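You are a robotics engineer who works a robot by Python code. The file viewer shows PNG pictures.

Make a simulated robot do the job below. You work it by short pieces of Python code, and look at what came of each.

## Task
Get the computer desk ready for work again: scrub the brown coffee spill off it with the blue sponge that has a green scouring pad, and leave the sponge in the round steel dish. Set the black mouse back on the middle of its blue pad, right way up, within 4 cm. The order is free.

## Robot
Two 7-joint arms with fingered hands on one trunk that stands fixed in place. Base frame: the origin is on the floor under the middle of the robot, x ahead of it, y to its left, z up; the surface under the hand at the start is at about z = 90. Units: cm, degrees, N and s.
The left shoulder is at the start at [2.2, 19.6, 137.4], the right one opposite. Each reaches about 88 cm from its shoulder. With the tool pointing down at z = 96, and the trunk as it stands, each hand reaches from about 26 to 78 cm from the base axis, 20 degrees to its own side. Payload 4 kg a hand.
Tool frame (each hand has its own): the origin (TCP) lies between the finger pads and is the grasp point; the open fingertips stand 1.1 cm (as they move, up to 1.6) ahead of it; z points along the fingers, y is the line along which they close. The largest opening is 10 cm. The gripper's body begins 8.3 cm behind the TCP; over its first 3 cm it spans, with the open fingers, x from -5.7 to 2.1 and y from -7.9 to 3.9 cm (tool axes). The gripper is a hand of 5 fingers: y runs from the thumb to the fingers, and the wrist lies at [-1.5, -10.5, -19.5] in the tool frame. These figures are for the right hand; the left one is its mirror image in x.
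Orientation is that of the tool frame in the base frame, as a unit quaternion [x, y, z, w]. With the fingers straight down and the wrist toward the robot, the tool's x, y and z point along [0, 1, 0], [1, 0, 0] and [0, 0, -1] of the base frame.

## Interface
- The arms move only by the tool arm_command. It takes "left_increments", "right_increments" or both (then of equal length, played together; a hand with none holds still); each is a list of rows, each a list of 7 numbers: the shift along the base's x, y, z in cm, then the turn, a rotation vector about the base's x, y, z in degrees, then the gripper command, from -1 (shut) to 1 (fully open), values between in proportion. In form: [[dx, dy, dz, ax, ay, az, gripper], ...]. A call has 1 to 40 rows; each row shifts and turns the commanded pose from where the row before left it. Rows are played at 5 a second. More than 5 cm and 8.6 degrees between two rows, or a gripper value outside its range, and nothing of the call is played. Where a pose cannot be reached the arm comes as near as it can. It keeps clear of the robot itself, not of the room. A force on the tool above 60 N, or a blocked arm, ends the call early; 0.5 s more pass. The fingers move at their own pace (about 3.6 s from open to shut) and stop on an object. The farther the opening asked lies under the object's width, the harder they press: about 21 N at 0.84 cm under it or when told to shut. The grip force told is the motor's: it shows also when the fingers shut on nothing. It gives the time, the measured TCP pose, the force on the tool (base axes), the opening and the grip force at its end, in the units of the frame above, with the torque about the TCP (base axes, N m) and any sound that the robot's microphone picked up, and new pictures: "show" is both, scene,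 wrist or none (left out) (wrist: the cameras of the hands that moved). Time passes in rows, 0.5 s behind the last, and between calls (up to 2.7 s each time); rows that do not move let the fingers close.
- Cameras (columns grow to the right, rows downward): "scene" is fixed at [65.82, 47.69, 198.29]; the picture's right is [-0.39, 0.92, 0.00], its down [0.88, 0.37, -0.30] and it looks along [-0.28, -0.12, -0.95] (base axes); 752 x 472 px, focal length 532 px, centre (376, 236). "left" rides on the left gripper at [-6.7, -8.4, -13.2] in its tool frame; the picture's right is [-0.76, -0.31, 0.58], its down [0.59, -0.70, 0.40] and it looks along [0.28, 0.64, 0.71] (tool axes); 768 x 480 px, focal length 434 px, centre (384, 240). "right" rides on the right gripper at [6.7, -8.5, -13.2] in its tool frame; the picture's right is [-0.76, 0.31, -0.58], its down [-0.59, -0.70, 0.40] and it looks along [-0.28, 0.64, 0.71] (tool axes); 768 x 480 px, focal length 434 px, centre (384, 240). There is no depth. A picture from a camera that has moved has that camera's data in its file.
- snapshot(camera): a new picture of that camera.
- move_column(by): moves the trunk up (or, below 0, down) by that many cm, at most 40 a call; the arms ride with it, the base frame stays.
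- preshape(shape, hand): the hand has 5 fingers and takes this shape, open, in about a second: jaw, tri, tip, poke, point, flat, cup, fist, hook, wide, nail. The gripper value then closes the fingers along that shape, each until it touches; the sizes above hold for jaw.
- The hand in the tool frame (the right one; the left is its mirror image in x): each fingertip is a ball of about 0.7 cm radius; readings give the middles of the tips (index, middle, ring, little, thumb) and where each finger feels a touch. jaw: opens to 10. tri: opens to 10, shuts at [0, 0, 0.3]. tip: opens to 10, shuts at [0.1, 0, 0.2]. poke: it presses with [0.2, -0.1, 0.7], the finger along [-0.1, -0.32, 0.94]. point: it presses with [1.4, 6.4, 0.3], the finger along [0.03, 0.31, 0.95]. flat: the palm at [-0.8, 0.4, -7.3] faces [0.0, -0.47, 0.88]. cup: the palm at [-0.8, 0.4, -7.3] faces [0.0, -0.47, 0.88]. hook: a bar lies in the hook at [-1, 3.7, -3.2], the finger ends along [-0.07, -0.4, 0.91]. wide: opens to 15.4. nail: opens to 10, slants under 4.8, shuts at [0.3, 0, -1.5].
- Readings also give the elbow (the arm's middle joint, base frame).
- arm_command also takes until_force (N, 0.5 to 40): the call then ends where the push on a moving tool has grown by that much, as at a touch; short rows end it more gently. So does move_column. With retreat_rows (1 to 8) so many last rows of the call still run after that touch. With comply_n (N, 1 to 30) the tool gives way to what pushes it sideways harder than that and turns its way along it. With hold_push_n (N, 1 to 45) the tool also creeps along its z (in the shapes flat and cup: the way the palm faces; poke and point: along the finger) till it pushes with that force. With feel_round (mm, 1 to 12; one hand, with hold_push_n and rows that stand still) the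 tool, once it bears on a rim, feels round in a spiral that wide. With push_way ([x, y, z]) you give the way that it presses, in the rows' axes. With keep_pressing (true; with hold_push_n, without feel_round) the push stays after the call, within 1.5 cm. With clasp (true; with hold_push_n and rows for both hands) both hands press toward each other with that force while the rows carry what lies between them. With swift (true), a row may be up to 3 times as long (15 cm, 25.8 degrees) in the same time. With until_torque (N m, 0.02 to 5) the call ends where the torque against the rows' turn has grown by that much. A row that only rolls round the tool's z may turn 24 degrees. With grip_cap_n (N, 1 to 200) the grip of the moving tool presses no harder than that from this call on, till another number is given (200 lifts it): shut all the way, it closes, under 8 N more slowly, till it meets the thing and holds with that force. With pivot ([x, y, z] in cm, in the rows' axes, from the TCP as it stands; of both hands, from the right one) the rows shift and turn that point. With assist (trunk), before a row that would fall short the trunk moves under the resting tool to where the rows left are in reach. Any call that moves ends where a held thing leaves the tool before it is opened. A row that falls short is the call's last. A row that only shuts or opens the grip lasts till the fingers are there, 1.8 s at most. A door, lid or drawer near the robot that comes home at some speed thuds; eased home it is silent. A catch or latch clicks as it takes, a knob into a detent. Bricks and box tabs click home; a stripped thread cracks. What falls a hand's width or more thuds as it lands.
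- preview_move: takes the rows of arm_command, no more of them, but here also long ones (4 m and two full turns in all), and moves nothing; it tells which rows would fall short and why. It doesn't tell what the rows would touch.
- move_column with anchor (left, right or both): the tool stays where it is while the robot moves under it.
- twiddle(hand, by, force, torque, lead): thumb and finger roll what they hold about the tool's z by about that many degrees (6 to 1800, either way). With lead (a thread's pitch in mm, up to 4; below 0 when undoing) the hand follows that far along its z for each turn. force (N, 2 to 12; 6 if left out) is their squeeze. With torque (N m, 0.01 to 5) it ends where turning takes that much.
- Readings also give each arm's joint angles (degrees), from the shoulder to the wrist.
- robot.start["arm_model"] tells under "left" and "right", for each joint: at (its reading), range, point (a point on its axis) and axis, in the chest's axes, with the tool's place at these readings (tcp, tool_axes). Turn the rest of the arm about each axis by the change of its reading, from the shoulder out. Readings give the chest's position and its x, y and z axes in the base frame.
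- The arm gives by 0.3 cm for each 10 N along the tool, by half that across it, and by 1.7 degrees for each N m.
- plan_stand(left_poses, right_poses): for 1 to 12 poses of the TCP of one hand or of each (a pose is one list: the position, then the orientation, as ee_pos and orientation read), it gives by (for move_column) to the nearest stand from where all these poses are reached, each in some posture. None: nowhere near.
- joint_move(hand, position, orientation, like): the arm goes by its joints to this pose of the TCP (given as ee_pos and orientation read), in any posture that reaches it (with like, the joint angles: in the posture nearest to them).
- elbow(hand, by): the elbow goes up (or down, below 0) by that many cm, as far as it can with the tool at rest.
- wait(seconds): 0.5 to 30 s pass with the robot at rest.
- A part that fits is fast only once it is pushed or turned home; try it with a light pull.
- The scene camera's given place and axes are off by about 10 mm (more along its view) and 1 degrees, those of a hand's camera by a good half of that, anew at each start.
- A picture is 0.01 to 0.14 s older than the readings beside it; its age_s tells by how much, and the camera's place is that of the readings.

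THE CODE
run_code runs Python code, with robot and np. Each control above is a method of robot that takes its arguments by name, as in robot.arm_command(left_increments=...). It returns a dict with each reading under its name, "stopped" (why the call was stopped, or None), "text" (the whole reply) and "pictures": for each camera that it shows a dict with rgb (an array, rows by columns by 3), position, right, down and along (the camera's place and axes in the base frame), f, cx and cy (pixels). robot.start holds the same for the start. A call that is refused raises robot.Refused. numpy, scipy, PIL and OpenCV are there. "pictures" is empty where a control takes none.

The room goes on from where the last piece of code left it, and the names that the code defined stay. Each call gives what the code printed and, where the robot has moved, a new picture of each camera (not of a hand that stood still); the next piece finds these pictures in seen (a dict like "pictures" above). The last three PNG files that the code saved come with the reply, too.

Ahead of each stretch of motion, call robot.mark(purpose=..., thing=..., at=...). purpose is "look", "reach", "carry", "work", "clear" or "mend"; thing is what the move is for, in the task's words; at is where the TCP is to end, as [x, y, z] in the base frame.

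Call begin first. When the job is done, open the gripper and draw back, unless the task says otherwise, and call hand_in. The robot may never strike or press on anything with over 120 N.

Request:
begin()

```text
The code runs in /workdir/runs/start0.
t: 0.0
left_ee_pos: [37.25, 49.6, 119.86]
left_orientation: [0.707, 0.707, 0.0, 0.0]
left_wrist_force: [-0.8, 0.0, -0.6]
left_wrist_torque: [0.05, 0.01, 0.02]
left_opening: 9.95
left_finger_force: 0.0
left_shape: jaw
left_fingertips: [[-0.62, 5.48, 0.04], [1.14, 5.71, 0.43], [2.72, 5.81, 0.01], [4.34, 5.28, -2.1], [0.01, -5.79, 0.3]]
left_joint angles: [-9.8, 56.6, 43.7, 116.7, 66.7, -92.4, 2.0]
left_elbow: [1.27, 49.26, 120.24]
right_ee_pos: [44.74, 6.62, 112.54]
right_orientation: [0.708, 0.706, 0.0, -0.002]
right_wrist_force: [0.5, 0.2, 0.0]
right_wrist_torque: [-0.01, 0.01, 0.03]
right_opening: 9.98
right_finger_force: 0.0
right_shape: jaw
right_fingertips: [[0.58, 5.55, -0.02], [-1.07, 5.7, 0.39], [-2.8, 5.77, -0.04], [-4.25, 5.23, -2.06], [0.0, -5.78, 0.35]]
right_joint angles: [33.5, -4.6, -43.9, 115.0, -6.7, -115.2, 40.9]
right_elbow: [22.48, -14.88, 110.1]
trunk travel left (down, up): [-57.0, 17.6]
chest position: [0.19, -0.02, 137.38]
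chest axes: [[1.0, -0.0002, -0.0082], [0.0002, 1.0, -0.0002], [0.0082, 0.0002, 1.0]]
at 0 s; pictures: scene, right, left
```

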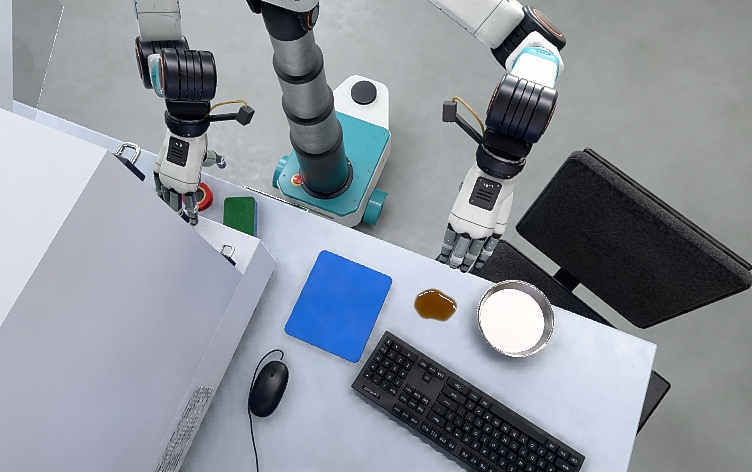

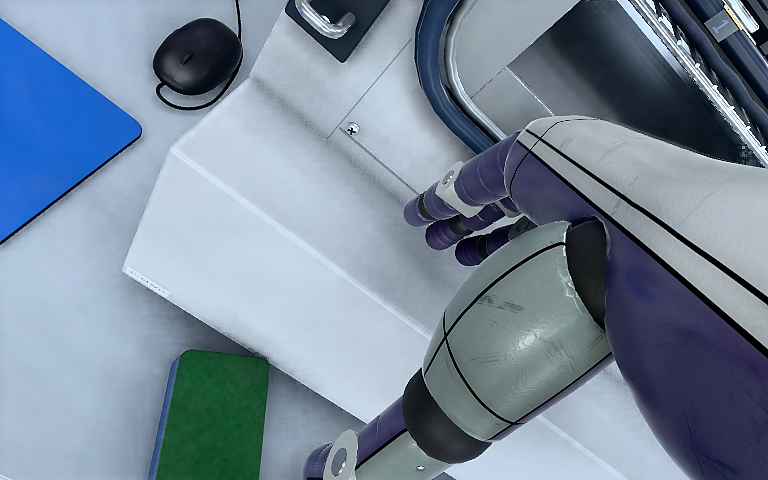

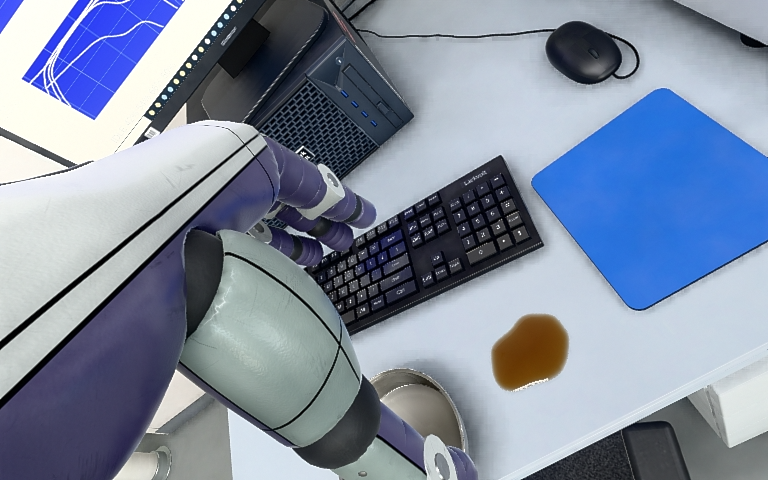

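```python
from PIL import Image
import json
S=robot.start
print(S.keys())
P=S['pictures']
for k,v in P.items():
    print(k,{a:(np.round(b,3).tolist() if a!='rgb' else b.shape) for a,b in v.items()})
print(S['arm_model'])
def ray(c,u,v):
    d=np.array(c['along'])+np.array(c['right'])*(u-c['cx'])/c['f']+np.array(c['down'])*(v-c['cy'])/c['f']
    return np.array(c['position']),d/np.linalg.norm(d)
def onz(c,u,v,z=90):
    o,d=ray(c,u,v); return o+d*(z-o[2])/d[2]
def proj(c,p):
    q=np.array(p)-np.array(c['position']); z=q@np.array(c['along'])
    return np.array([c['cx']+c['f']*(q@np.array(c['right']))/z, c['cy']+c['f']*(q@np.array(c['down']))/z])
def tri(obs):
    A=np.zeros((3,3));b=np.zeros(3)
    for c,u,v in obs:
        o,d=ray(c,u,v);M=np.eye(3)-np.outer(d,d);A+=M;b+=M@o
    p=np.linalg.solve(A,b)
    return p,[np.round(proj(c,p)-[u,v],1) for c,u,v in obs]
def crop(c,box,s,name):
    im=Image.fromarray(c['rgb']).crop(box);im=im.resize((im.width*s,im.height*s),Image.BICUBIC);im.save(name)
crop(P['scene'],(130,130,330,290),5,'a.png')
crop(P['scene'],(220,230,580,470),3,'b.png')
```

```text
dict_keys(['stopped', 'text', 't', 'left_ee_pos', 'left_orientation', 'left_wrist_force', 'left_wrist_torque', 'left_opening', 'left_finger_force', 'left_shape', 'left_fingertips', 'left_joint angles', 'left_elbow', 'right_ee_pos', 'right_orientation', 'right_wrist_force', 'right_wrist_torque', 'right_opening', 'right_finger_force', 'right_shape', 'right_fingertips', 'right_joint angles', 'right_elbow', 'trunk travel left (down, up)', 'chest position', 'chest axes', 'pictures', 'arm_model'])
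scene {'position': [65.82, 47.69, 198.29], 'right': [-0.385, 0.923, 0.0], 'down': [0.879, 0.367, -0.305], 'along': [-0.281, -0.117, -0.952], 'f': 531.9, 'cx': 376.0, 'cy': 236.0, 'age_s': 0.051, 'rgb': (472, 752, 3)}
right {'position': [36.19, 13.26, 125.81], 'right': [0.306, -0.757, 0.578], 'down': [-0.705, -0.588, -0.397], 'along': [0.64, -0.286, -0.713], 'f': 433.5, 'cx': 384.0, 'cy': 240.0, 'age_s': 0.046, 'rgb': (480, 768, 3)}
left {'position': [28.88, 42.9, 133.04], 'right': [-0.307, -0.758, -0.576], 'down': [-0.702, 0.589, -0.401], 'along': [0.643, 0.282, -0.712], 'f': 433.5, 'cx': 384.0, 'cy': 240.0, 'age_s': 0.052, 'rgb': (480, 768, 3)}
{'left': {'at': [-9.81, 56.64, 43.68, 116.66, 66.7, -92.4, 1.97], 'range': [[-66.0, 170.0], [-23.0, 147.0], [-147.0, 147.0], [2.0, 144.0], [-164.0, 164.0], [-115.0, 115.0], [-172.0, 172.0]], 'point': [[1.96, 12.49, 0.03], [1.96, 19.59, 0.03], [0.99, 28.19, -5.55], [1.21, 49.41, -17.21], [9.83, 51.85, -11.57], [26.35, 51.08, 2.24], [29.7, 51.08, -2.12]], 'axis': [[0.0, -1.0, -0.0002], [0.9854, 0.0, -0.1701], [0.0935, -0.8353, 0.5418], [0.5779, -0.3976, -0.7127], [-0.7665, 0.0353, -0.6413], [-0.0287, -0.9994, -0.0208], [-0.6089, 0.001, 0.7932]], 'slides': [False, False, False, False, False, False, False], 'tcp': [37.04, 49.57, -17.16], 'tool_axes': [[0.0015, 1.0, -0.0002], [1.0, -0.0015, 0.0089], [0.0089, -0.0002, -1.0]]}, 'right': {'at': [33.46, -4.58, -43.89, 114.98, -6.71, -115.17, 40.9], 'range': [[-66.0, 170.0], [-23.0, 147.0], [-147.0, 147.0], [2.0, 144.0], [-164.0, 164.0], [-115.0, 115.0], [-172.0, 172.0]], 'point': [[1.96, -12.55, 0.03], [1.96, -19.65, 0.02], [7.62, -18.82, -8.54], [22.56, -14.8, -27.16], [27.7, -7.68, -21.24], [33.84, 5.08, -5.01], [37.19, 5.08, -9.38]], 'axis': [[0.0, -1.0, -0.0002], [-0.8341, 0.0001, -0.5517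], [0.5499, 0.08, -0.8314], [0.6099, -0.7185, 0.3343], [0.285, 0.5926, 0.7534], [0.5194, -0.7561, 0.3982], [0.6079, -0.0005, -0.794]], 'slides': [False, False, False, False, False, False, False], 'tcp': [44.51, 6.57, -24.43], 'tool_axes': [[0.0007, 1.0, -0.0002], [1.0, -0.0007, 0.0077], [0.0077, -0.0002, -1.0]]}}
at 0 s; pictures: a.png, b.png
```

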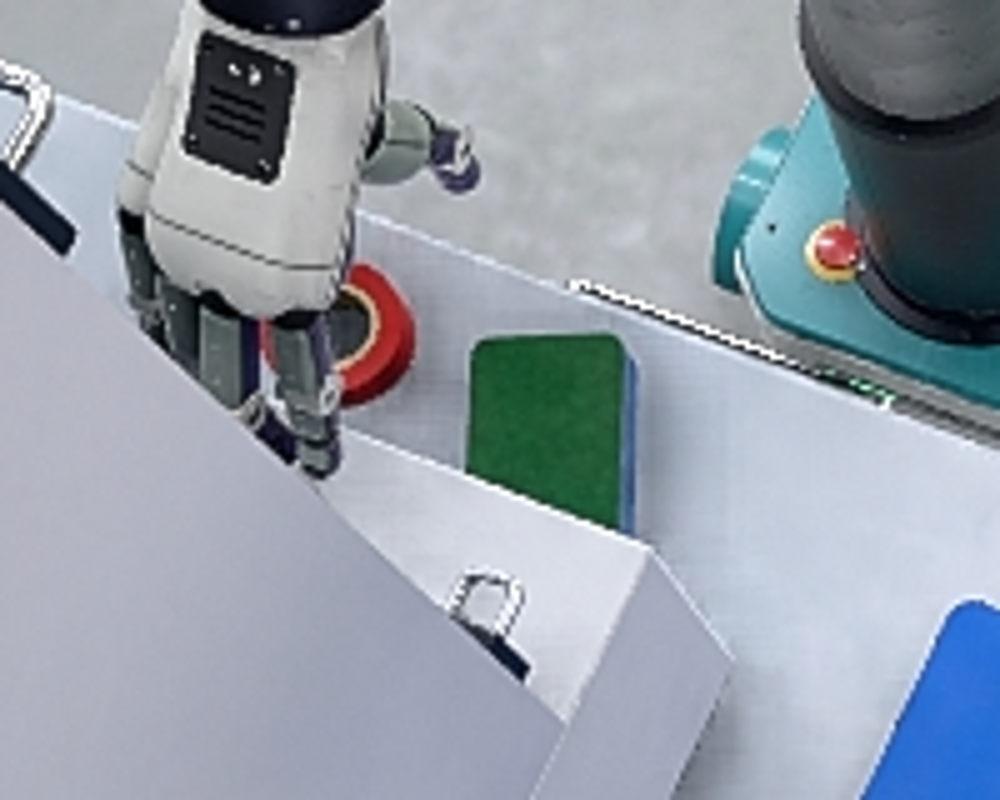

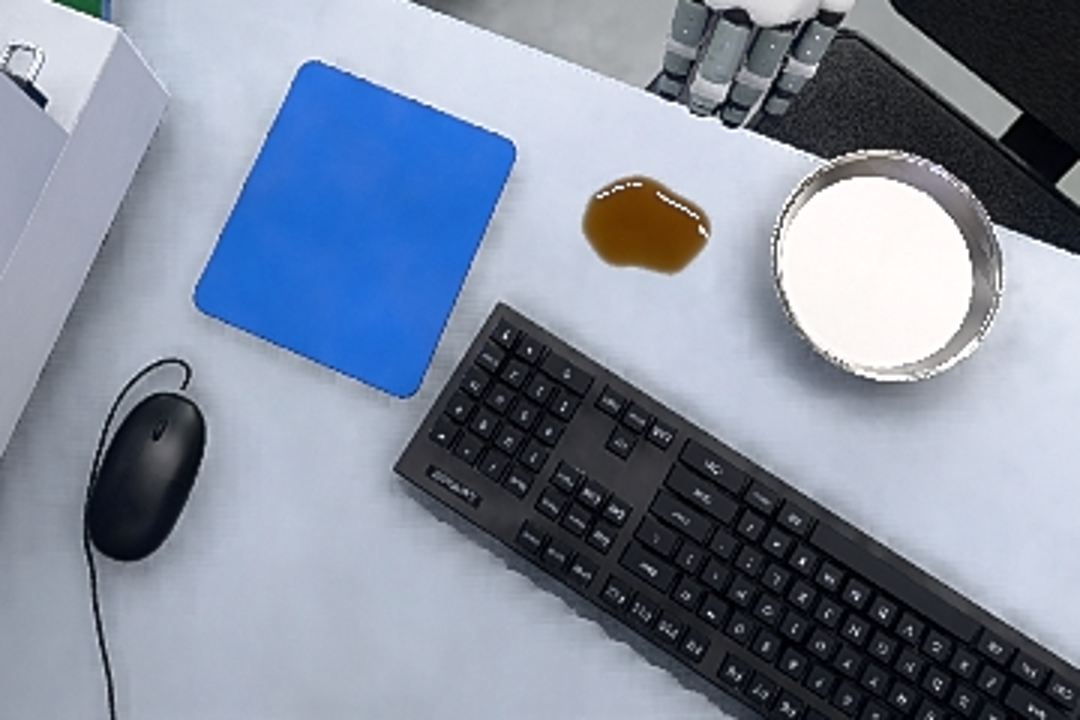

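```python
crop(P['right'],(0,0,384,240),3,'a.png')
crop(P['right'],(60,240,444,480),3,'b.png')
crop(P['left'],(448,0,768,400),3,'c.png')
```

```text
at 0 s; pictures: a.png, b.png, c.png
```

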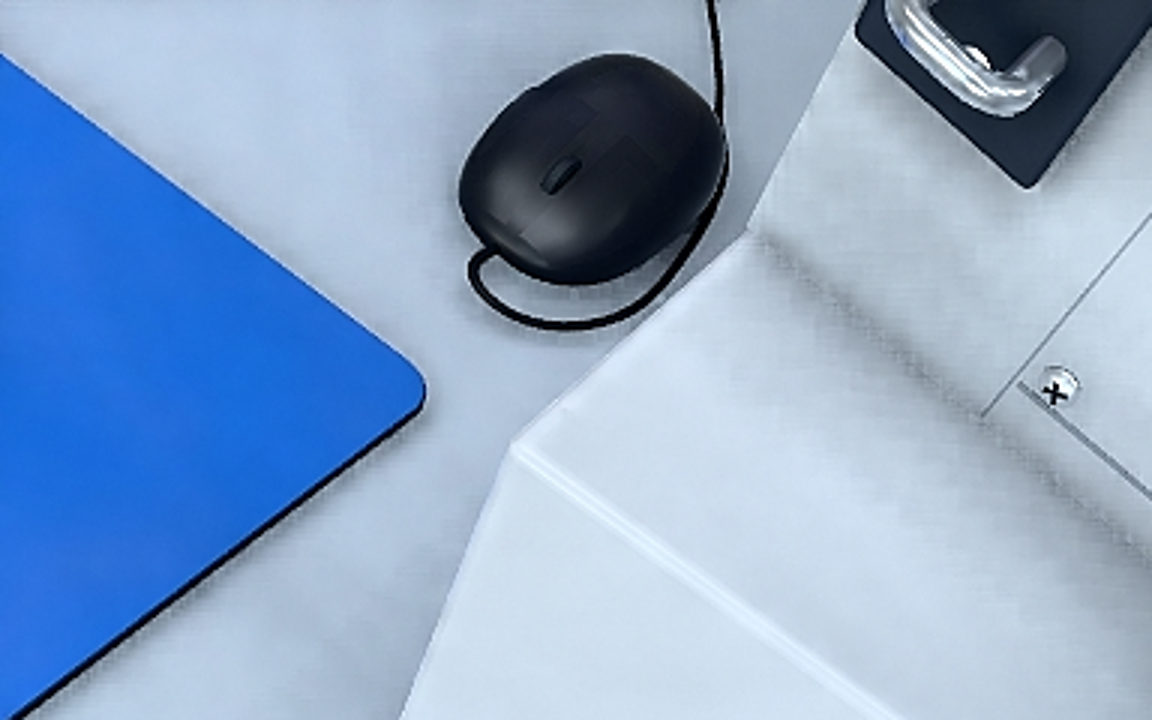

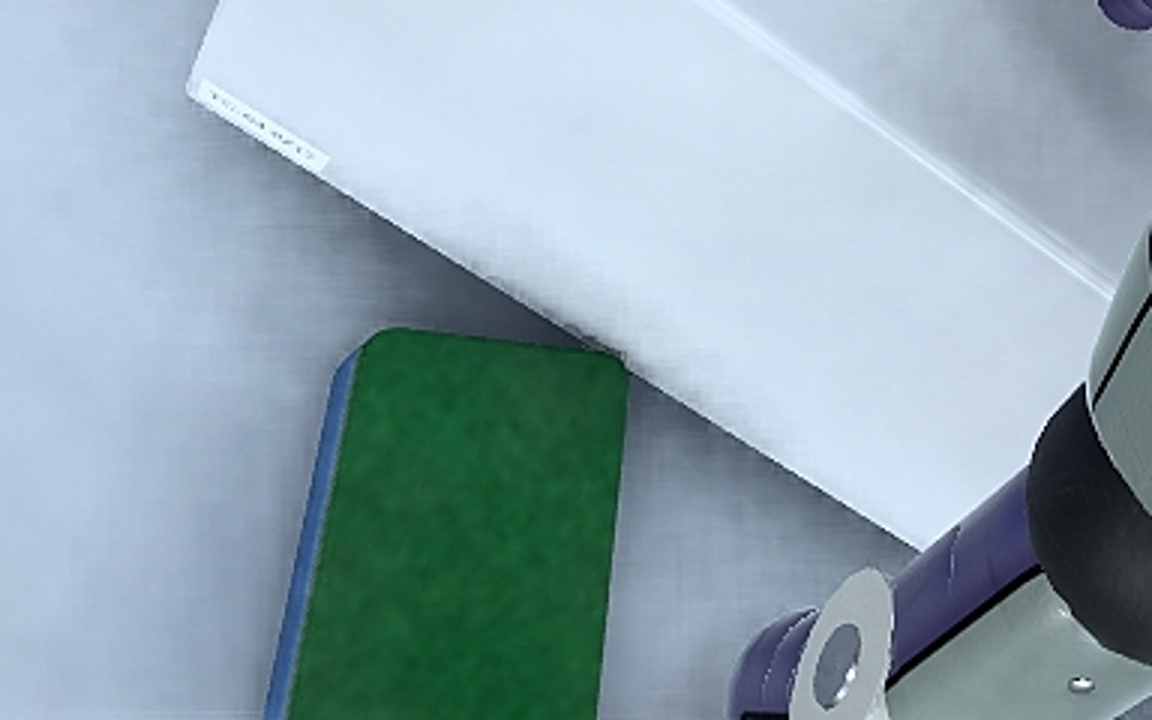

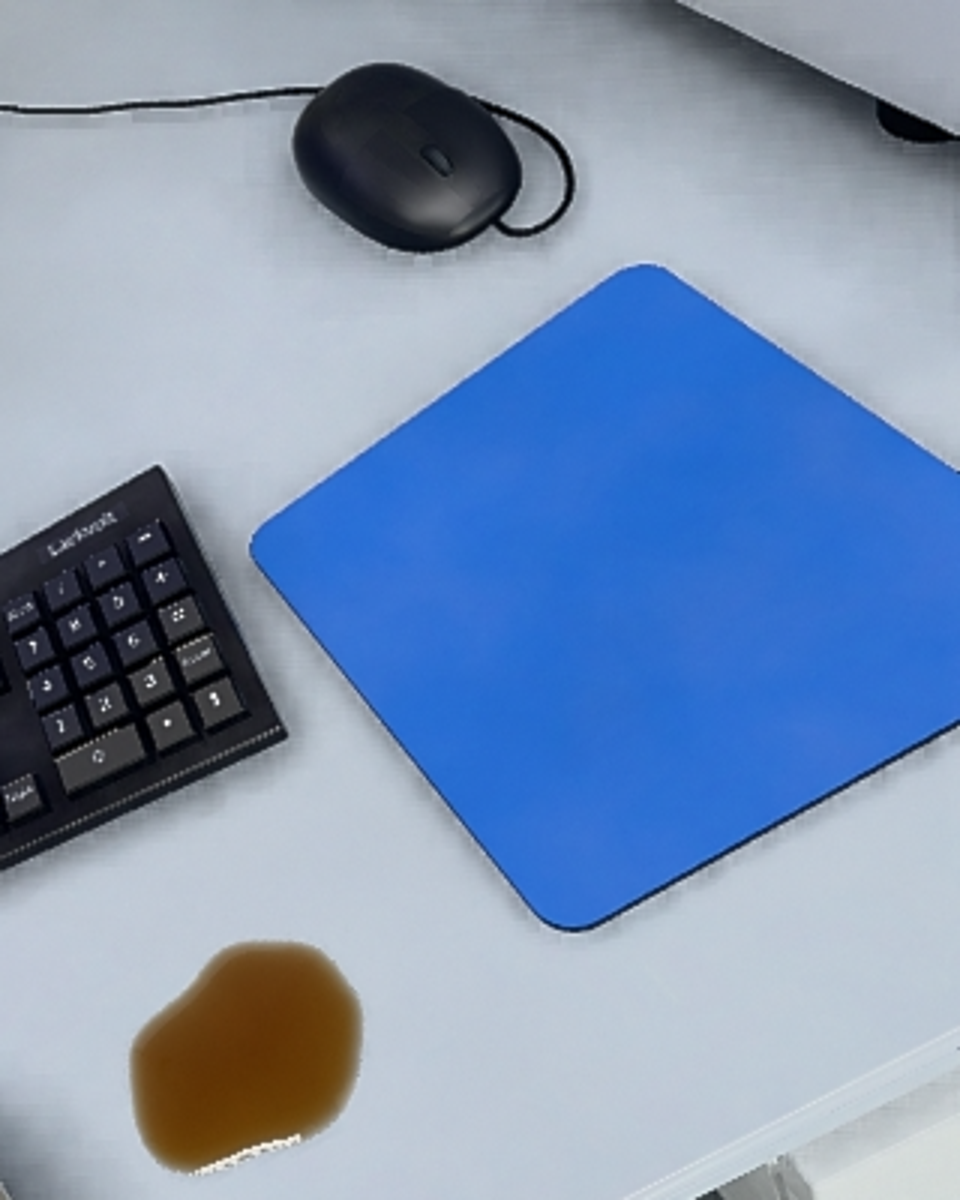

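```python
sc,cr,cl=P['scene'],P['right'],P['left']
np.set_printoptions(precision=2,suppress=True)
print('padA',tri([(sc,284.8,331),(cl,664,87.7),(cr,142,130)]))
print('padA LR',tri([(cl,664,87.7),(cr,142,130)]))
print('padB',tri([(sc,356,362.5),(cl,531.3,182.7)]))
print('padC',tri([(sc,391.8,278.3),(cl,638,310.3)]))
print('spill',tri([(sc,435.5,304.7),(cl,530.5,351.5)]))
print('wheel',tri([(sc,273,373),(cl,593.7,53.3),(cr,187,58)]))
print('cord',tri([(sc,281,360.5),(cl,614,74),(cr,164,83)]))
print('mach bottom',tri([(sc,276.5,262),(cr,122.5,271)]))
print('mach top',tri([(sc,260,239.3),(cr,170.5,148)]))
print('mach inner',tri([(sc,243,274.5),(cr,249.5,77)]))
print('kb',tri([(sc,386.7,331),(cl,543.5,245)]),tri([(sc,351,386.5),(cl,501,155)]))
import cv2
def topmap(c,z,x0=20,x1=90,y0=-20,y1=80,s=10):
    X,Y=np.meshgrid(np.arange(x1,x0,-1/s),np.arange(y1,y0,-1/s),indexing='ij')
    Q=np.stack([X,Y,np.full_like(X,z)],-1)-np.array(c['position'])
    d=Q@np.array(c['along']);u=c['cx']+c['f']*(Q@np.array(c['right']))/d;v=c['cy']+c['f']*(Q@np.array(c['down']))/d
    u[d<=0]=-10
    im=cv2.remap(np.ascontiguousarray(c['rgb']),u.astype('f4'),v.astype('f4'),cv2.INTER_CUBIC)
    for x in range(int(np.ceil(x0/5)*5),int(x1),5):
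        r=int((x1-x)*s);cv2.line(im,(0,r),(im.shape[1],r),(255,120,0),1);cv2.putText(im,str(x),(2,r-2),0,0.45,(255,0,0),1)
    for y in range(int(np.ceil(y0/5)*5),int(y1),5):
        r=int((y1-y)*s);cv2.line(im,(r,0),(r,im.shape[0]),(255,120,0),1);cv2.putText(im,str(y),(r+2,12),0,0.45,(255,0,0),1)
    return im
Image.fromarray(topmap(sc,90)).save('a.png');Image.fromarray(topmap(cl,90)).save('b.png');Image.fromarray(topmap(cr,90)).save('c.png')
```

```text
padA (array([59.94, 24.5 , 90.79]), [array([-4.1,  0.1]), array([-2.2,  0.6]), array([-9.9, -0.7])])
padA LR (array([60.51, 24.07, 90.3 ]), [array([-1.7, -1.8]), array([-1.8,  2.3])])
padB (array([59.78, 40.59, 91.18]), [array([-1.5, -0.6]), array([-2.3,  1.8])])
padC (array([41.64, 40.78, 92.32]), [array([-1.4, -0.6]), array([-3.4,  2.1])])
spill (array([43.36, 50.68, 91.94]), [array([-2.9, -0.3]), array([-4.5,  4.3])])
wheel (array([68.2 , 26.31, 92.74]), [array([-4.3,  0.3]), array([-1. ,  0.2]), array([-9.2, -1.6])])
cord (array([65.42, 26.31, 91.05]), [array([-4.4, -0.1]), array([-2.6,  0.6]), array([-9.1, -0.7])])
mach bottom (array([48.04, 17.59, 92.97]), [array([-2.8,  0.6]), array([-9.7,  0.2])])
mach top (array([ 47.99,  17.58, 108.58]), [array([-2.3,  0.3]), array([-10.6,  -1.4])])
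mach inner (array([ 54.8 ,  17.61, 108.46]), [array([-2.7, -0. ]), array([-8.9, -2.2])])
kb (array([51.9 , 43.75, 92.01]), [array([-2. , -0.7]), array([-3.4,  2.6])]) (array([64.35, 41.43, 92.89]), [array([-2.3, -0.9]), array([-3.3,  2.7])])
at 0 s; pictures: a.png, b.png, c.png
```

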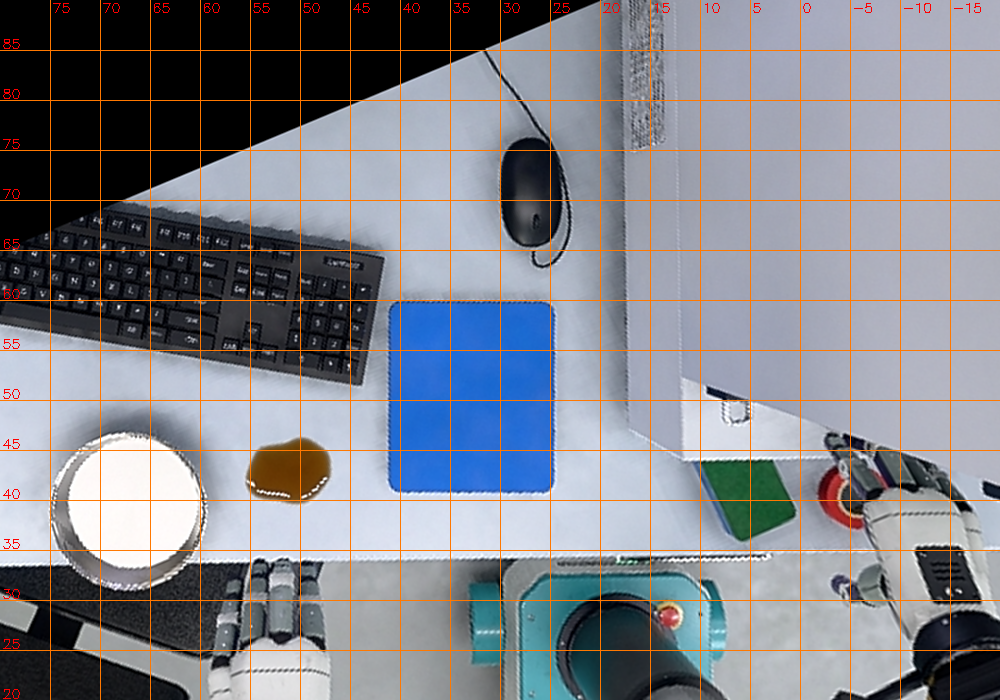

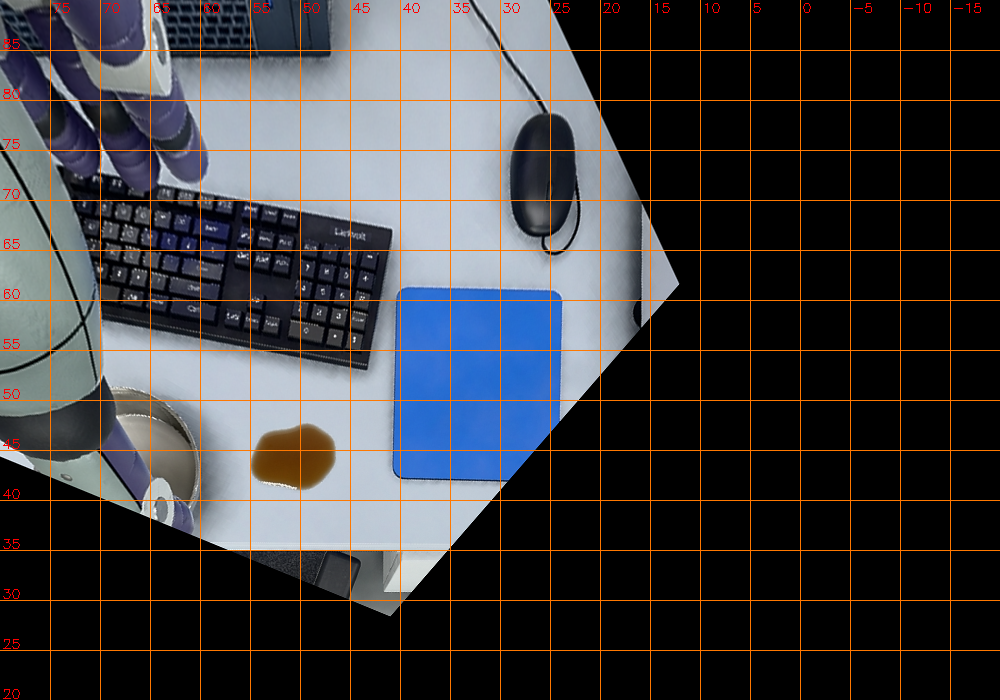

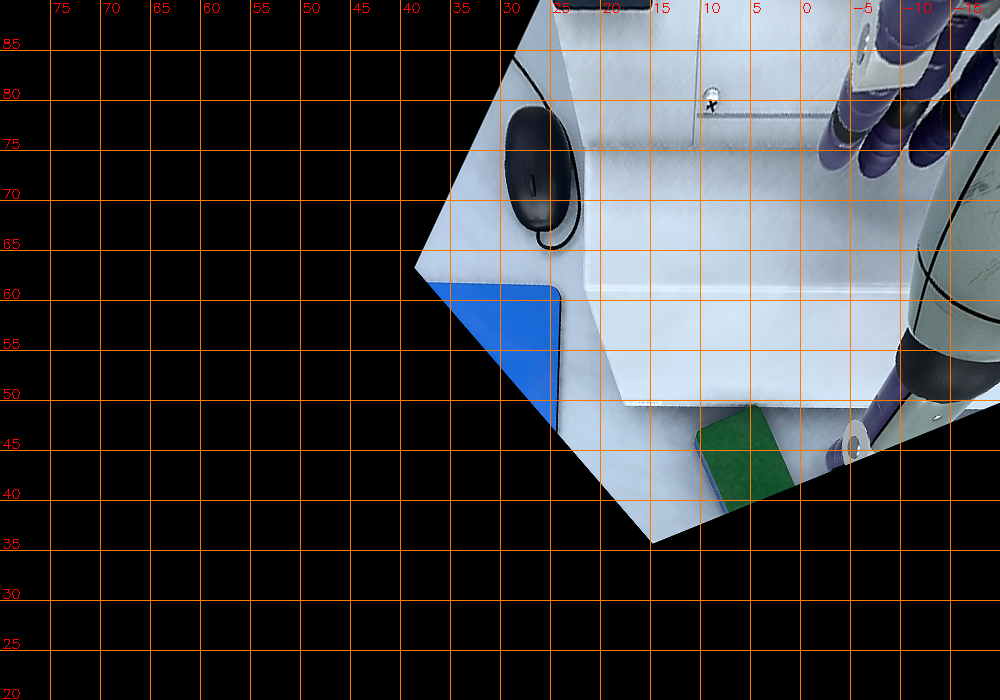

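```python
crop(cl,(280,0,660,130),4,'a.png')
crop(sc,(410,0,752,370),3,'b.png')
crop(cl,(280,160,540,480),4,'c.png')
for z in (85,95,105,115): print(z,onz(sc,585,150,z),onz(sc,750,265,z))
print(onz(sc,516,225,60),onz(sc,645,328,60))
for z in (130,140,150,160): print(z,onz(sc,108,151,z))
```

```text
85 [-6.29 71.01 85.  ] [  6.86 112.16  85.  ]
95 [ 0.08 68.95 95.  ] [ 12.07 106.47  95.  ]
105 [  6.44  66.89 105.  ] [ 17.27 100.78 105.  ]
115 [ 12.81  64.83 115.  ] [ 22.47  95.09 115.  ]
[ 7.22 64.92 60.  ] [ 21.22 104.48  60.  ]
130 [ 48.62  -0.75 130.  ]
140 [ 51.14   6.34 140.  ]
150 [ 53.66  13.44 150.  ]
160 [ 56.18  20.53 160.  ]
at 0 s; pictures: a.png, b.png, c.png
```

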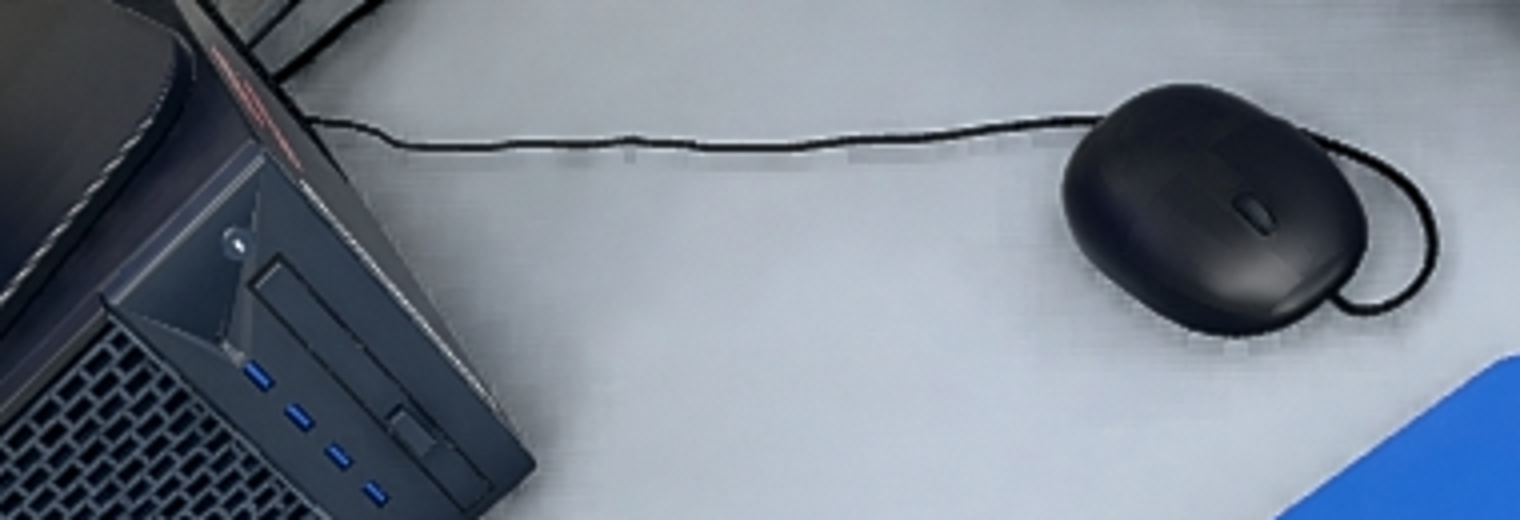

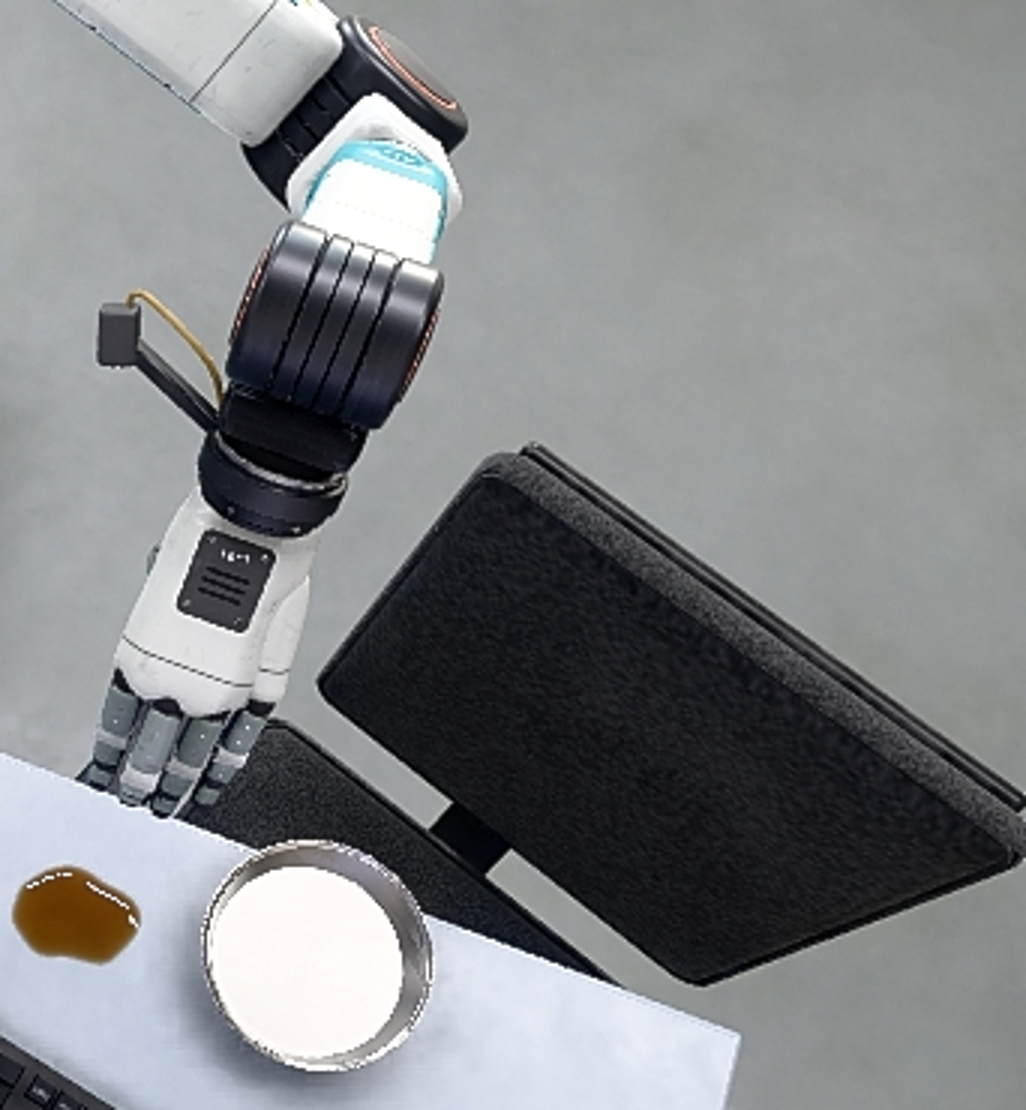

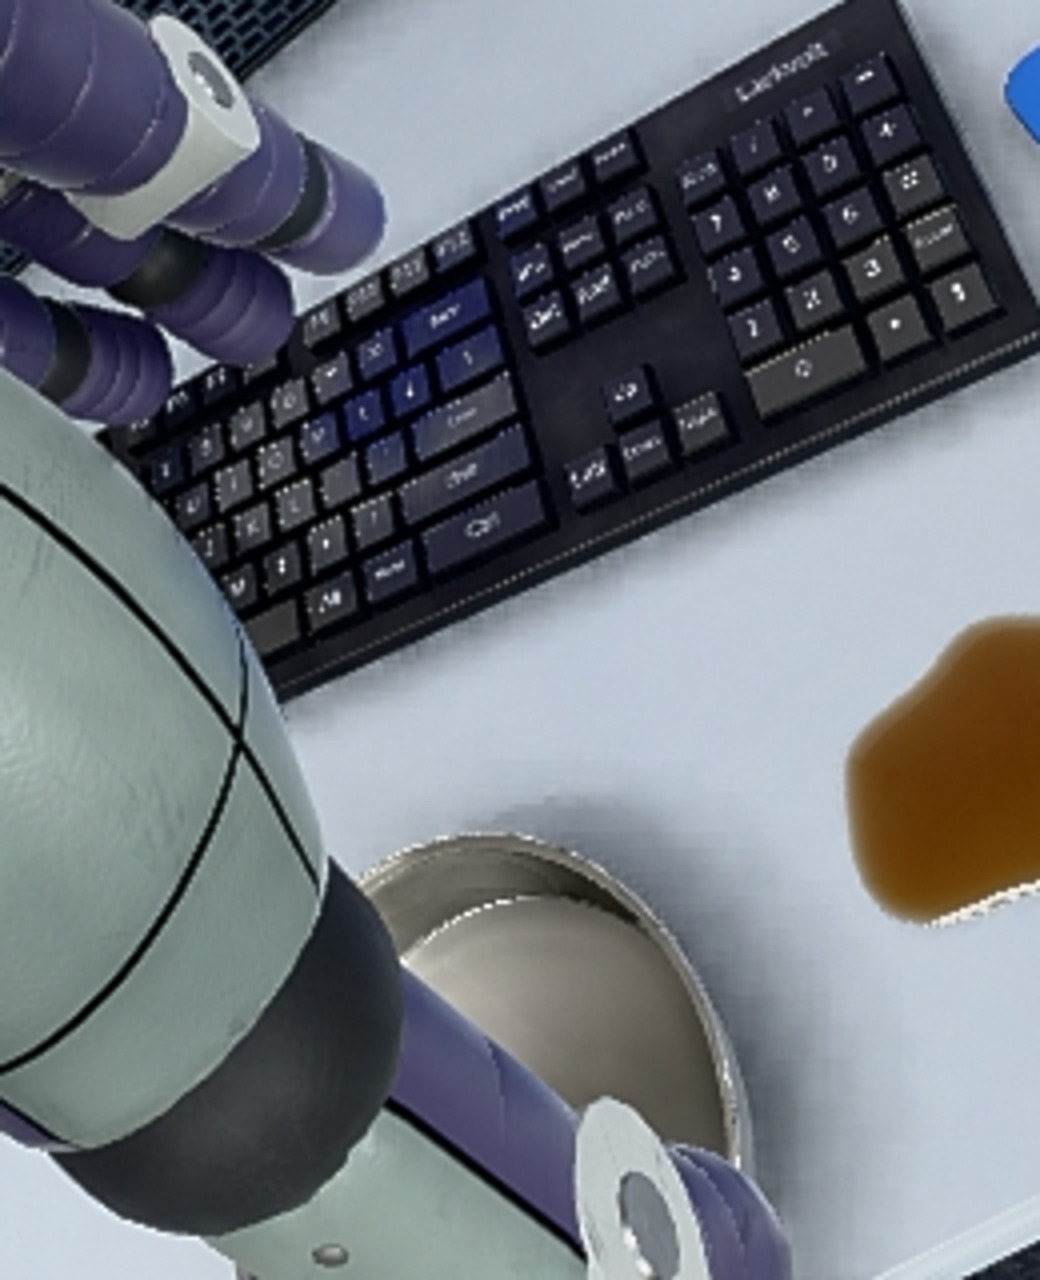

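```python
from scipy.optimize import least_squares
from scipy.spatial.transform import Rotation as Rot, Slerp
for k in P: P[k]['name']=k
def fix(c,x):
    M=np.array([c['right'],c['down'],c['along']]).T
    M2=M@Rot.from_rotvec(np.radians(x[3:6])).as_matrix()
    d=dict(c);d['position']=np.array(c['position'])+M@x[:3];d['right'],d['down'],d['along']=M2.T
    return d
def bluemask(c):
    a=c['rgb'].astype(int);return ((a[...,2]-a[...,0])>110).astype('u1')
def brown(c):
    a=c['rgb'].astype(int);m=((a[...,0]-a[...,2])>25).astype('u1')
    n,l,st,ce=cv2.connectedComponentsWithStats(m);return [(st[i],ce[i]) for i in range(1,n) if st[i,4]>100]
print(brown(sc),brown(cl))
def corners(c):
    m=bluemask(c);cs,_=cv2.findContours(m,cv2.RETR_EXTERNAL,cv2.CHAIN_APPROX_NONE);k=max(cs,key=cv2.contourArea)[:,0].astype(float)
    H,W=m.shape;k=k[(k[:,0]>1)&(k[:,0]<W-2)&(k[:,1]>1)&(k[:,1]<H-2)]
    w=np.array([onz(c,*p,90.3) for p in k]);L={}
    for n,sel in dict(far=(w[:,0]>58)&(w[:,1]>26.5)&(w[:,1]<38.5),near=(w[:,0]<44)&(w[:,1]>26.5)&(w[:,1]<38.5),l=(w[:,1]>39)&(w[:,0]>44)&(w[:,0]<58),r=(w[:,1]<26)&(w[:,0]>44)&(w[:,0]<58)).items():
        if sel.sum()>10:
            vx,vy,x0,y0=cv2.fitLine(k[sel].astype('f4'),cv2.DIST_HUBER,0,.01,.01).ravel();l=np.cross([x0,y0,1],[x0+vx,y0+vy,1])
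            if l@[*k.mean(0),1]<0:l=-l
            l[2]+=0.5;L[n]=l
    out={}
    for a in('far','near'):
        for b in 'lr':
            if a in L and b in L:
                p=np.cross(L[a],L[b]);out[a+b]=p[:2]/p[2]
    return out
OBS={}
for c in(sc,cl,cr):
    for n,p in corners(c).items(): OBS.setdefault('pad'+n,[]).append((c,*p));print(c['name'],n,p,onz(c,*p,90.3))
OBS['spill']=[(sc,435.5,304.7),(cl,530.5,351.5)]
OBS['wheel']=[(sc,272.7,372.7),(cl,593.4,53),(cr,186.7,57.7)]
OBS['cord']=[(sc,280.7,360.2),(cl,613.7,73.7),(cr,163.7,82.7)]
OBS['mb']=[(sc,276.2,261.7),(cr,122.2,270.7)]
OBS['mt']=[(sc,259.7,239),(cr,170.2,147.7)]
OBS['mi']=[(sc,242.7,274.2),(cr,249.2,76.7)]
OBS['kb1']=[(sc,386.4,330.7),(cl,543.2,244.7)]
OBS['kb2']=[(sc,350.7,386.2),(cl,500.7,154.7)]
OBS['k0']=[(sc,220+566/3-.33,230+373/3-.33),(cl,280+803/4-.37,160+369/4-.37)]
OBS['kctrl']=[(sc,220+713/3-.33,230+464/3-.33),(cl,280+483/4-.37,160+527/4-.37)]
OBS['kup']=[(sc,220+621/3-.33,230+441/3-.33),(cl,280+625/4-.37,160+391/4-.37)]
ZC={'padfarl':.3,'padfarr':.3,'padnearl':.3,'padnearr':.3,'spill':.05}
CAL={k:np.zeros(6) for k in('scene','left','right')}
ZT=[90,0.4]
def ba():
    global PTS
    names=list(OBS);p0=np.concatenate([np.zeros(18),[ZT[0]]]+[tri(OBS[n])[0] for n in names])
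    def res(x):
        cal=dict(zip(('scene','left','right'),x[:18].reshape(3,6)));r=[cal['scene']/[.7,.7,1.2,.6,.6,.6],cal['left']/.38,cal['right']/.38,[(x[18]-ZT[0])/ZT[1]]]
        cache={}
        for n,p in zip(names,x[19:].reshape(-1,3)):
            for c,u,v in OBS[n]:
                if id(c) not in cache: cache[id(c)]=fix(c,cal[c['name']])
                r.append((proj(cache[id(c)],p)-[u,v])/(0.6 if c['name']=='scene' else 1.0))
            if n in ZC:r.append([(p[2]-x[18]-ZC[n])/.08])
        return np.concatenate(r)
    s=least_squares(res,p0,loss='soft_l1');x=s.x
    for k,v in zip(('scene','left','right'),x[:18].reshape(3,6)):CAL[k]=v;print(k,v)
    print('zt',x[18],'cost',s.cost);PTS=dict(zip(names,x[19:].reshape(-1,3)))
    for n,p in PTS.items():print(n,p,[np.round(proj(F(c),p)-[u,v],1).tolist() for c,u,v in OBS[n]])
def F(c):return fix(c,CAL[c['name']])
ba()
```

```text
[(array([533,   9,  29,  28, 106], dtype=int32), array([545.82,  23.84])), (array([452,  97,  32,  37, 150], dtype=int32), array([469.59, 110.75])), (array([210, 100,  37,  11, 108], dtype=int32), array([229.61, 102.91])), (array([197, 182,  16,  29, 277], dtype=int32), array([204.9 , 196.75])), (array([414, 289,  42,  32, 959], dtype=int32), array([434.42, 305.11]))] [(array([ 492,  315,   76,   75, 4284], dtype=int32), array([529.68, 351.74]))]
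scene farl [356.56 363.52] [59.87 41.04 90.3 ]
scene farr [282.55 331.08] [59.76 24.74 90.3 ]
scene nearl [392.91 277.63] [40.96 41.13 90.3 ]
scene nearr [321.52 248.57] [40.94 24.82 90.3 ]
left farl [527.75 179.77] [61.09 40.31 90.3 ]
left farr [661.84  84.27] [60.72 23.96 90.3 ]
left nearl [634.   313.51] [42.22 40.77 90.3 ]
left nearr [831.84 202.84] [41.85 24.39 90.3 ]
right farr [147.32 128.38] [61.29 23.95 90.3 ]
scene [ 0.    0.17  0.13 -0.42 -0.36  1.03]
left [-0.09 -0.06  0.   -0.05 -0.06  0.03]
right [-0.04  0.14 -0.01 -0.03 -0.32 -0.16]
zt 90.02570064356661 cost 5.982413267002248
padfarl [61.12 40.38 90.34] [[0.1, 0.2], [0.5, 0.1]]
padfarr [60.8  24.04 90.33] [[-0.3, 0.3], [0.3, -0.1], [-0.5, -0.0]]
padnearl [42.29 40.83 90.33] [[0.4, 0.3], [0.4, -0.2]]
padnearr [41.94 24.46 90.32] [[0.1, -0.1], [-0.1, -0.1]]
spill [44.27 50.66 90.06] [[-0.9, -0.4], [-1.1, 0.3]]
wheel [68.82 26.06 92.19] [[-0.0, 0.2], [0.4, -0.0], [-0.2, -0.1]]
cord [66.   26.08 90.52] [[-0.2, -0.5], [-1.4, 0.3], [0.2, 0.2]]
mb [48.38 17.31 92.15] [[0.1, -0.0], [0.1, -0.0]]
mt [ 48.32  17.39 108.05] [[0.2, -0.0], [0.1, 0.0]]
mi [ 55.21  17.37 108.02] [[0.1, 0.0], [0.0, 0.0]]
kb1 [52.94 43.46 90.5 ] [[-0.1, -0.0], [-0.1, 0.1]]
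kb2 [65.51 41.01 91.83] [[-0.0, -0.0], [-0.1, 0.0]]
k0 [55.74 49.21 92.06] [[0.2, 0.0], [0.2, -0.2]]
kctrl [57.62 59.89 92.24] [[-0.0, 0.0], [-0.0, 0.0]]
kup [58.47 53.95 92.4 ] [[0.0, 0.0], [0.0, -0.0]]
at 0 s; pictures: none, as the robot has not moved
```

```python
fs,fl,fr=F(sc),F(cl),F(cr)
s5=lambda u,v:(130+u/5-.4,130+v/5-.4)
r3=lambda u,v:(60+u/3-.33,240+v/3-.33)
for z in(92.5,93,93.5):
    print('z',z)
    print(' scene',[onz(fs,*s5(*p),z)[:2] for p in[(470,337),(623,333),(468,470),(619,525)]])
    print(' right',[onz(fr,*r3(*p),z)[:2] for p in[(365,323),(630,354),(287,718),(597,718)]])
print('bottom left edge',[onz(fr,*r3(*p),90)[:2] for p in[(331,380),(265,718)]],[onz(fs,*s5(*p),90)[:2] for p in[(637,370),(635,530)]])
print('tape',[onz(fs,*s5(*p),91)[:2] for p in[(415,340),(365,265),(350,405),(262,330)]])
print('edge',onz(fs,200,174.5,90),onz(fs,656,344,90))
# dish
s3=lambda u,v:(410+u/3-.33,v/3-.33)
l4=lambda u,v:(280+u/4-.37,160+v/4-.37)
def circ(p):
    p=np.array(p)[:,:2];A=np.c_[2*p,np.ones(len(p))];s=np.linalg.lstsq(A,(p**2).sum(1),rcond=None)[0];return s[:2],round(np.sqrt(s[2]+s[0]**2+s[1]**2),2)
for z in(93,94,95,96):
    print(z,circ([onz(fs,*s3(*p),z) for p in[(310,840),(200,950),(325,1072),(434,965),(235,872),(398,875),(235,1035),(405,1040)]]),circ([onz(fl,*l4(*p),z) for p in[(360,877),(420,843),(490,832),(580,855),(660,925),(720,1030),(750,1150)]]))
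print('floor',circ([onz(fs,*s3(*p),90.3) for p in[(305,866),(403,965),(375,893),(240,890),(378,1030)]]),circ([onz(fl,*l4(*p),90.3) for p in[(403,955),(460,912),(530,897),(600,905),(640,925)]]))
Image.fromarray(np.hstack([topmap(c,92,60,82,14,36,18) for c in(fs,fl,fr)])).save('a.png')
Image.fromarray(np.hstack([topmap(c,93,32,54,-6,16,22) for c in(fs,fr)])).save('b.png')
Image.fromarray(topmap(fs,90,30,66,36,80,20)).save('c.png')
```

```text
z 92.5
 scene [array([39.67,  0.89]), array([37.09,  6.91]), array([45.08,  3.51]), array([44.92, 10.49])]
 right [array([45.83, 10.94]), array([48.49,  4.96]), array([38.37,  7.64]), array([40.89,  1.49])]
z 93
 scene [array([39.79,  1.11]), array([37.23,  7.1 ]), array([45.17,  3.72]), array([45.02, 10.67])]
 right [array([45.68, 10.98]), array([48.31,  5.08]), array([38.33,  7.72]), array([40.82,  1.67])]
z 93.5
 scene [array([39.91,  1.33]), array([37.37,  7.3 ]), array([45.27,  3.93]), array([45.12, 10.84])]
 right [array([45.54, 11.01]), array([48.12,  5.21]), array([38.3,  7.8]), array([40.74,  1.85])]
bottom left edge [array([45.01, 10.65]), array([38.37,  7.63])] [array([37.75,  7.26]), array([44.38, 10.34])]
tape [array([40.29, -1.94]), array([37.95, -5.58]), array([44.01, -3.18]), array([42.33, -8.35])]
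edge [36.17 -7.52 90.  ] [35.49 94.28 90.  ]
93 (array([41.48, 66.28]), np.float64(7.64)) (array([41.89, 66.98]), np.float64(8.02))
94 (array([41.71, 66.1 ]), np.float64(7.57)) (array([41.57, 66.38]), np.float64(7.82))
95 (array([41.94, 65.93]), np.float64(7.5)) (array([41.24, 65.78]), np.float64(7.62))
96 (array([42.17, 65.75]), np.float64(7.42)) (array([40.92, 65.18]), np.float64(7.42))
floor (array([41.24, 66.34]), np.float64(6.33)) (array([41.58, 66.82]), np.float64(7.03))
at 0 s; pictures: a.png, b.png, c.png
```

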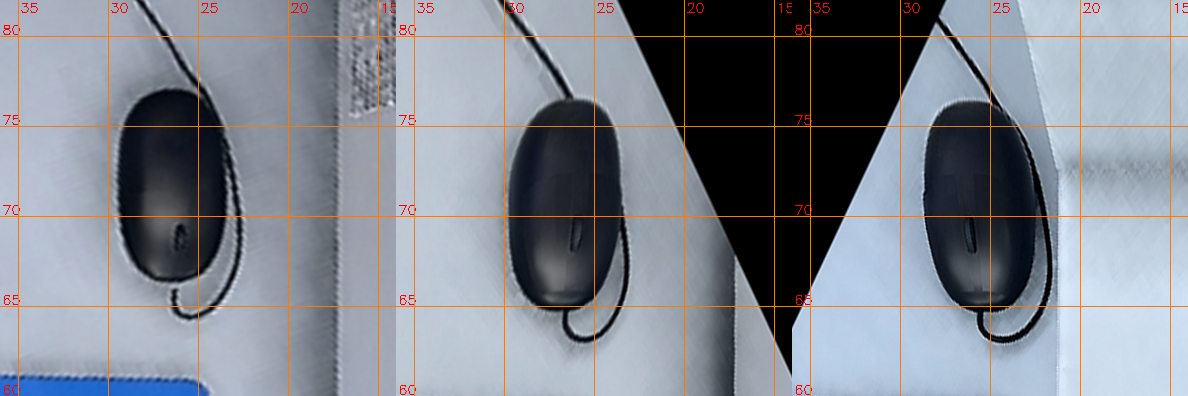

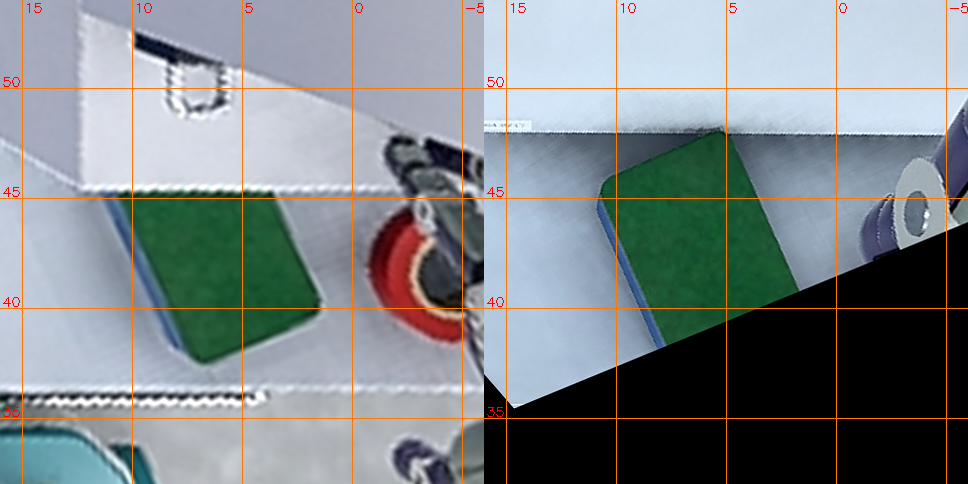

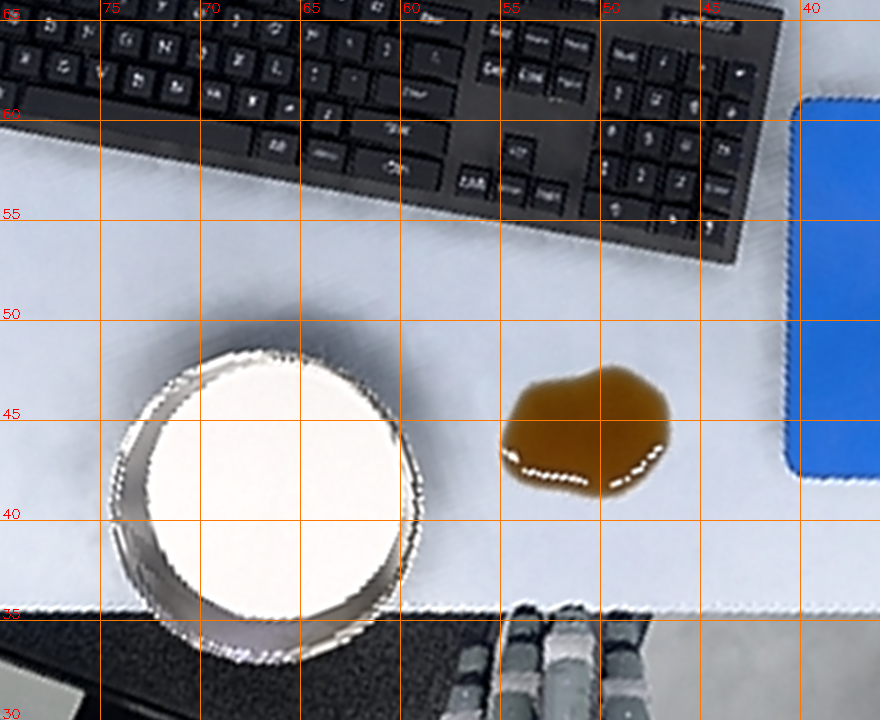

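```python
R0=Rot.from_matrix(np.array([[0,1,0],[1,0,0],[0,0,-1]]).T)
def ori(head,ty=0,tx=0):
    # heading of tool y; ty: tool z leans toward tool +x ; tx: about tool x
    return Rot.from_euler('z',head,degrees=True)*R0*Rot.from_euler('y',ty,degrees=True)*Rot.from_euler('x',tx,degrees=True)
def pose(p,R):return [float(a) for a in p]+[float(a) for a in R.as_quat()]
def ps(*L):
    try:
        r=robot.plan_stand(left_poses=list(L));return r['text']
    except robot.Refused as e:return str(e)
for t in(0,15,20,25,30,35,40):
    R=ori(-90,t);print(t,R.apply([0,0,1]),np.array([71,26.5,92])+R.apply([1.5,-10.5,-19.5]),ps(pose([71,26.5,92],R)))
print('sponge',ps(pose([40.8,5.2,92.2],ori(-65))))
print('spill',ps(pose([44,48,92],ori(0))))
print('dish',ps(pose([41.7,64,92.5],ori(0))))
for h in(-90,-45,0,45,90):print('pad',h,ps(pose([51.5,32.4,92.3],ori(h,28))))
for z in(90,110,130,150):print(z,onz(fs,60,0,z),onz(fs,35,115,z))
```

```text
0 [ 0.  0. -1.] [ 72.5  37.  111.5] by: None
15 [ 0.26  0.   -0.97] [ 67.4   37.   111.22] by: -40.0
20 [ 0.34  0.   -0.94] [ 65.74  37.   110.84] by: -40.0
25 [ 0.42  0.   -0.91] [ 64.12  37.   110.31] by: -40.0
30 [ 0.5   0.   -0.87] [ 62.55  37.   109.64] by: -40.0
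35 [ 0.57  0.   -0.82] [ 61.04  37.   108.83] by: -40.0
40 [ 0.64  0.   -0.77] [ 59.61  37.   107.9 ] by: -40.0
sponge by: 0.0
spill by: 0.0
dish by: -20.0
pad -90 by: -10.0
pad -45 by: 0.0
pad 0 by: 0.0
pad 45 by: -10.0
pad 90 by: -30.0
90 [  6.84 -61.99  90.  ] [ 36.87 -50.06  90.  ]
110 [ 17.77 -41.69 110.  ] [ 42.25 -31.97 110.  ]
130 [ 28.7  -21.39 130.  ] [ 47.62 -13.88 130.  ]
150 [ 39.64  -1.1  150.  ] [ 53.     4.21 150.  ]
at 0 s; pictures: scene
```

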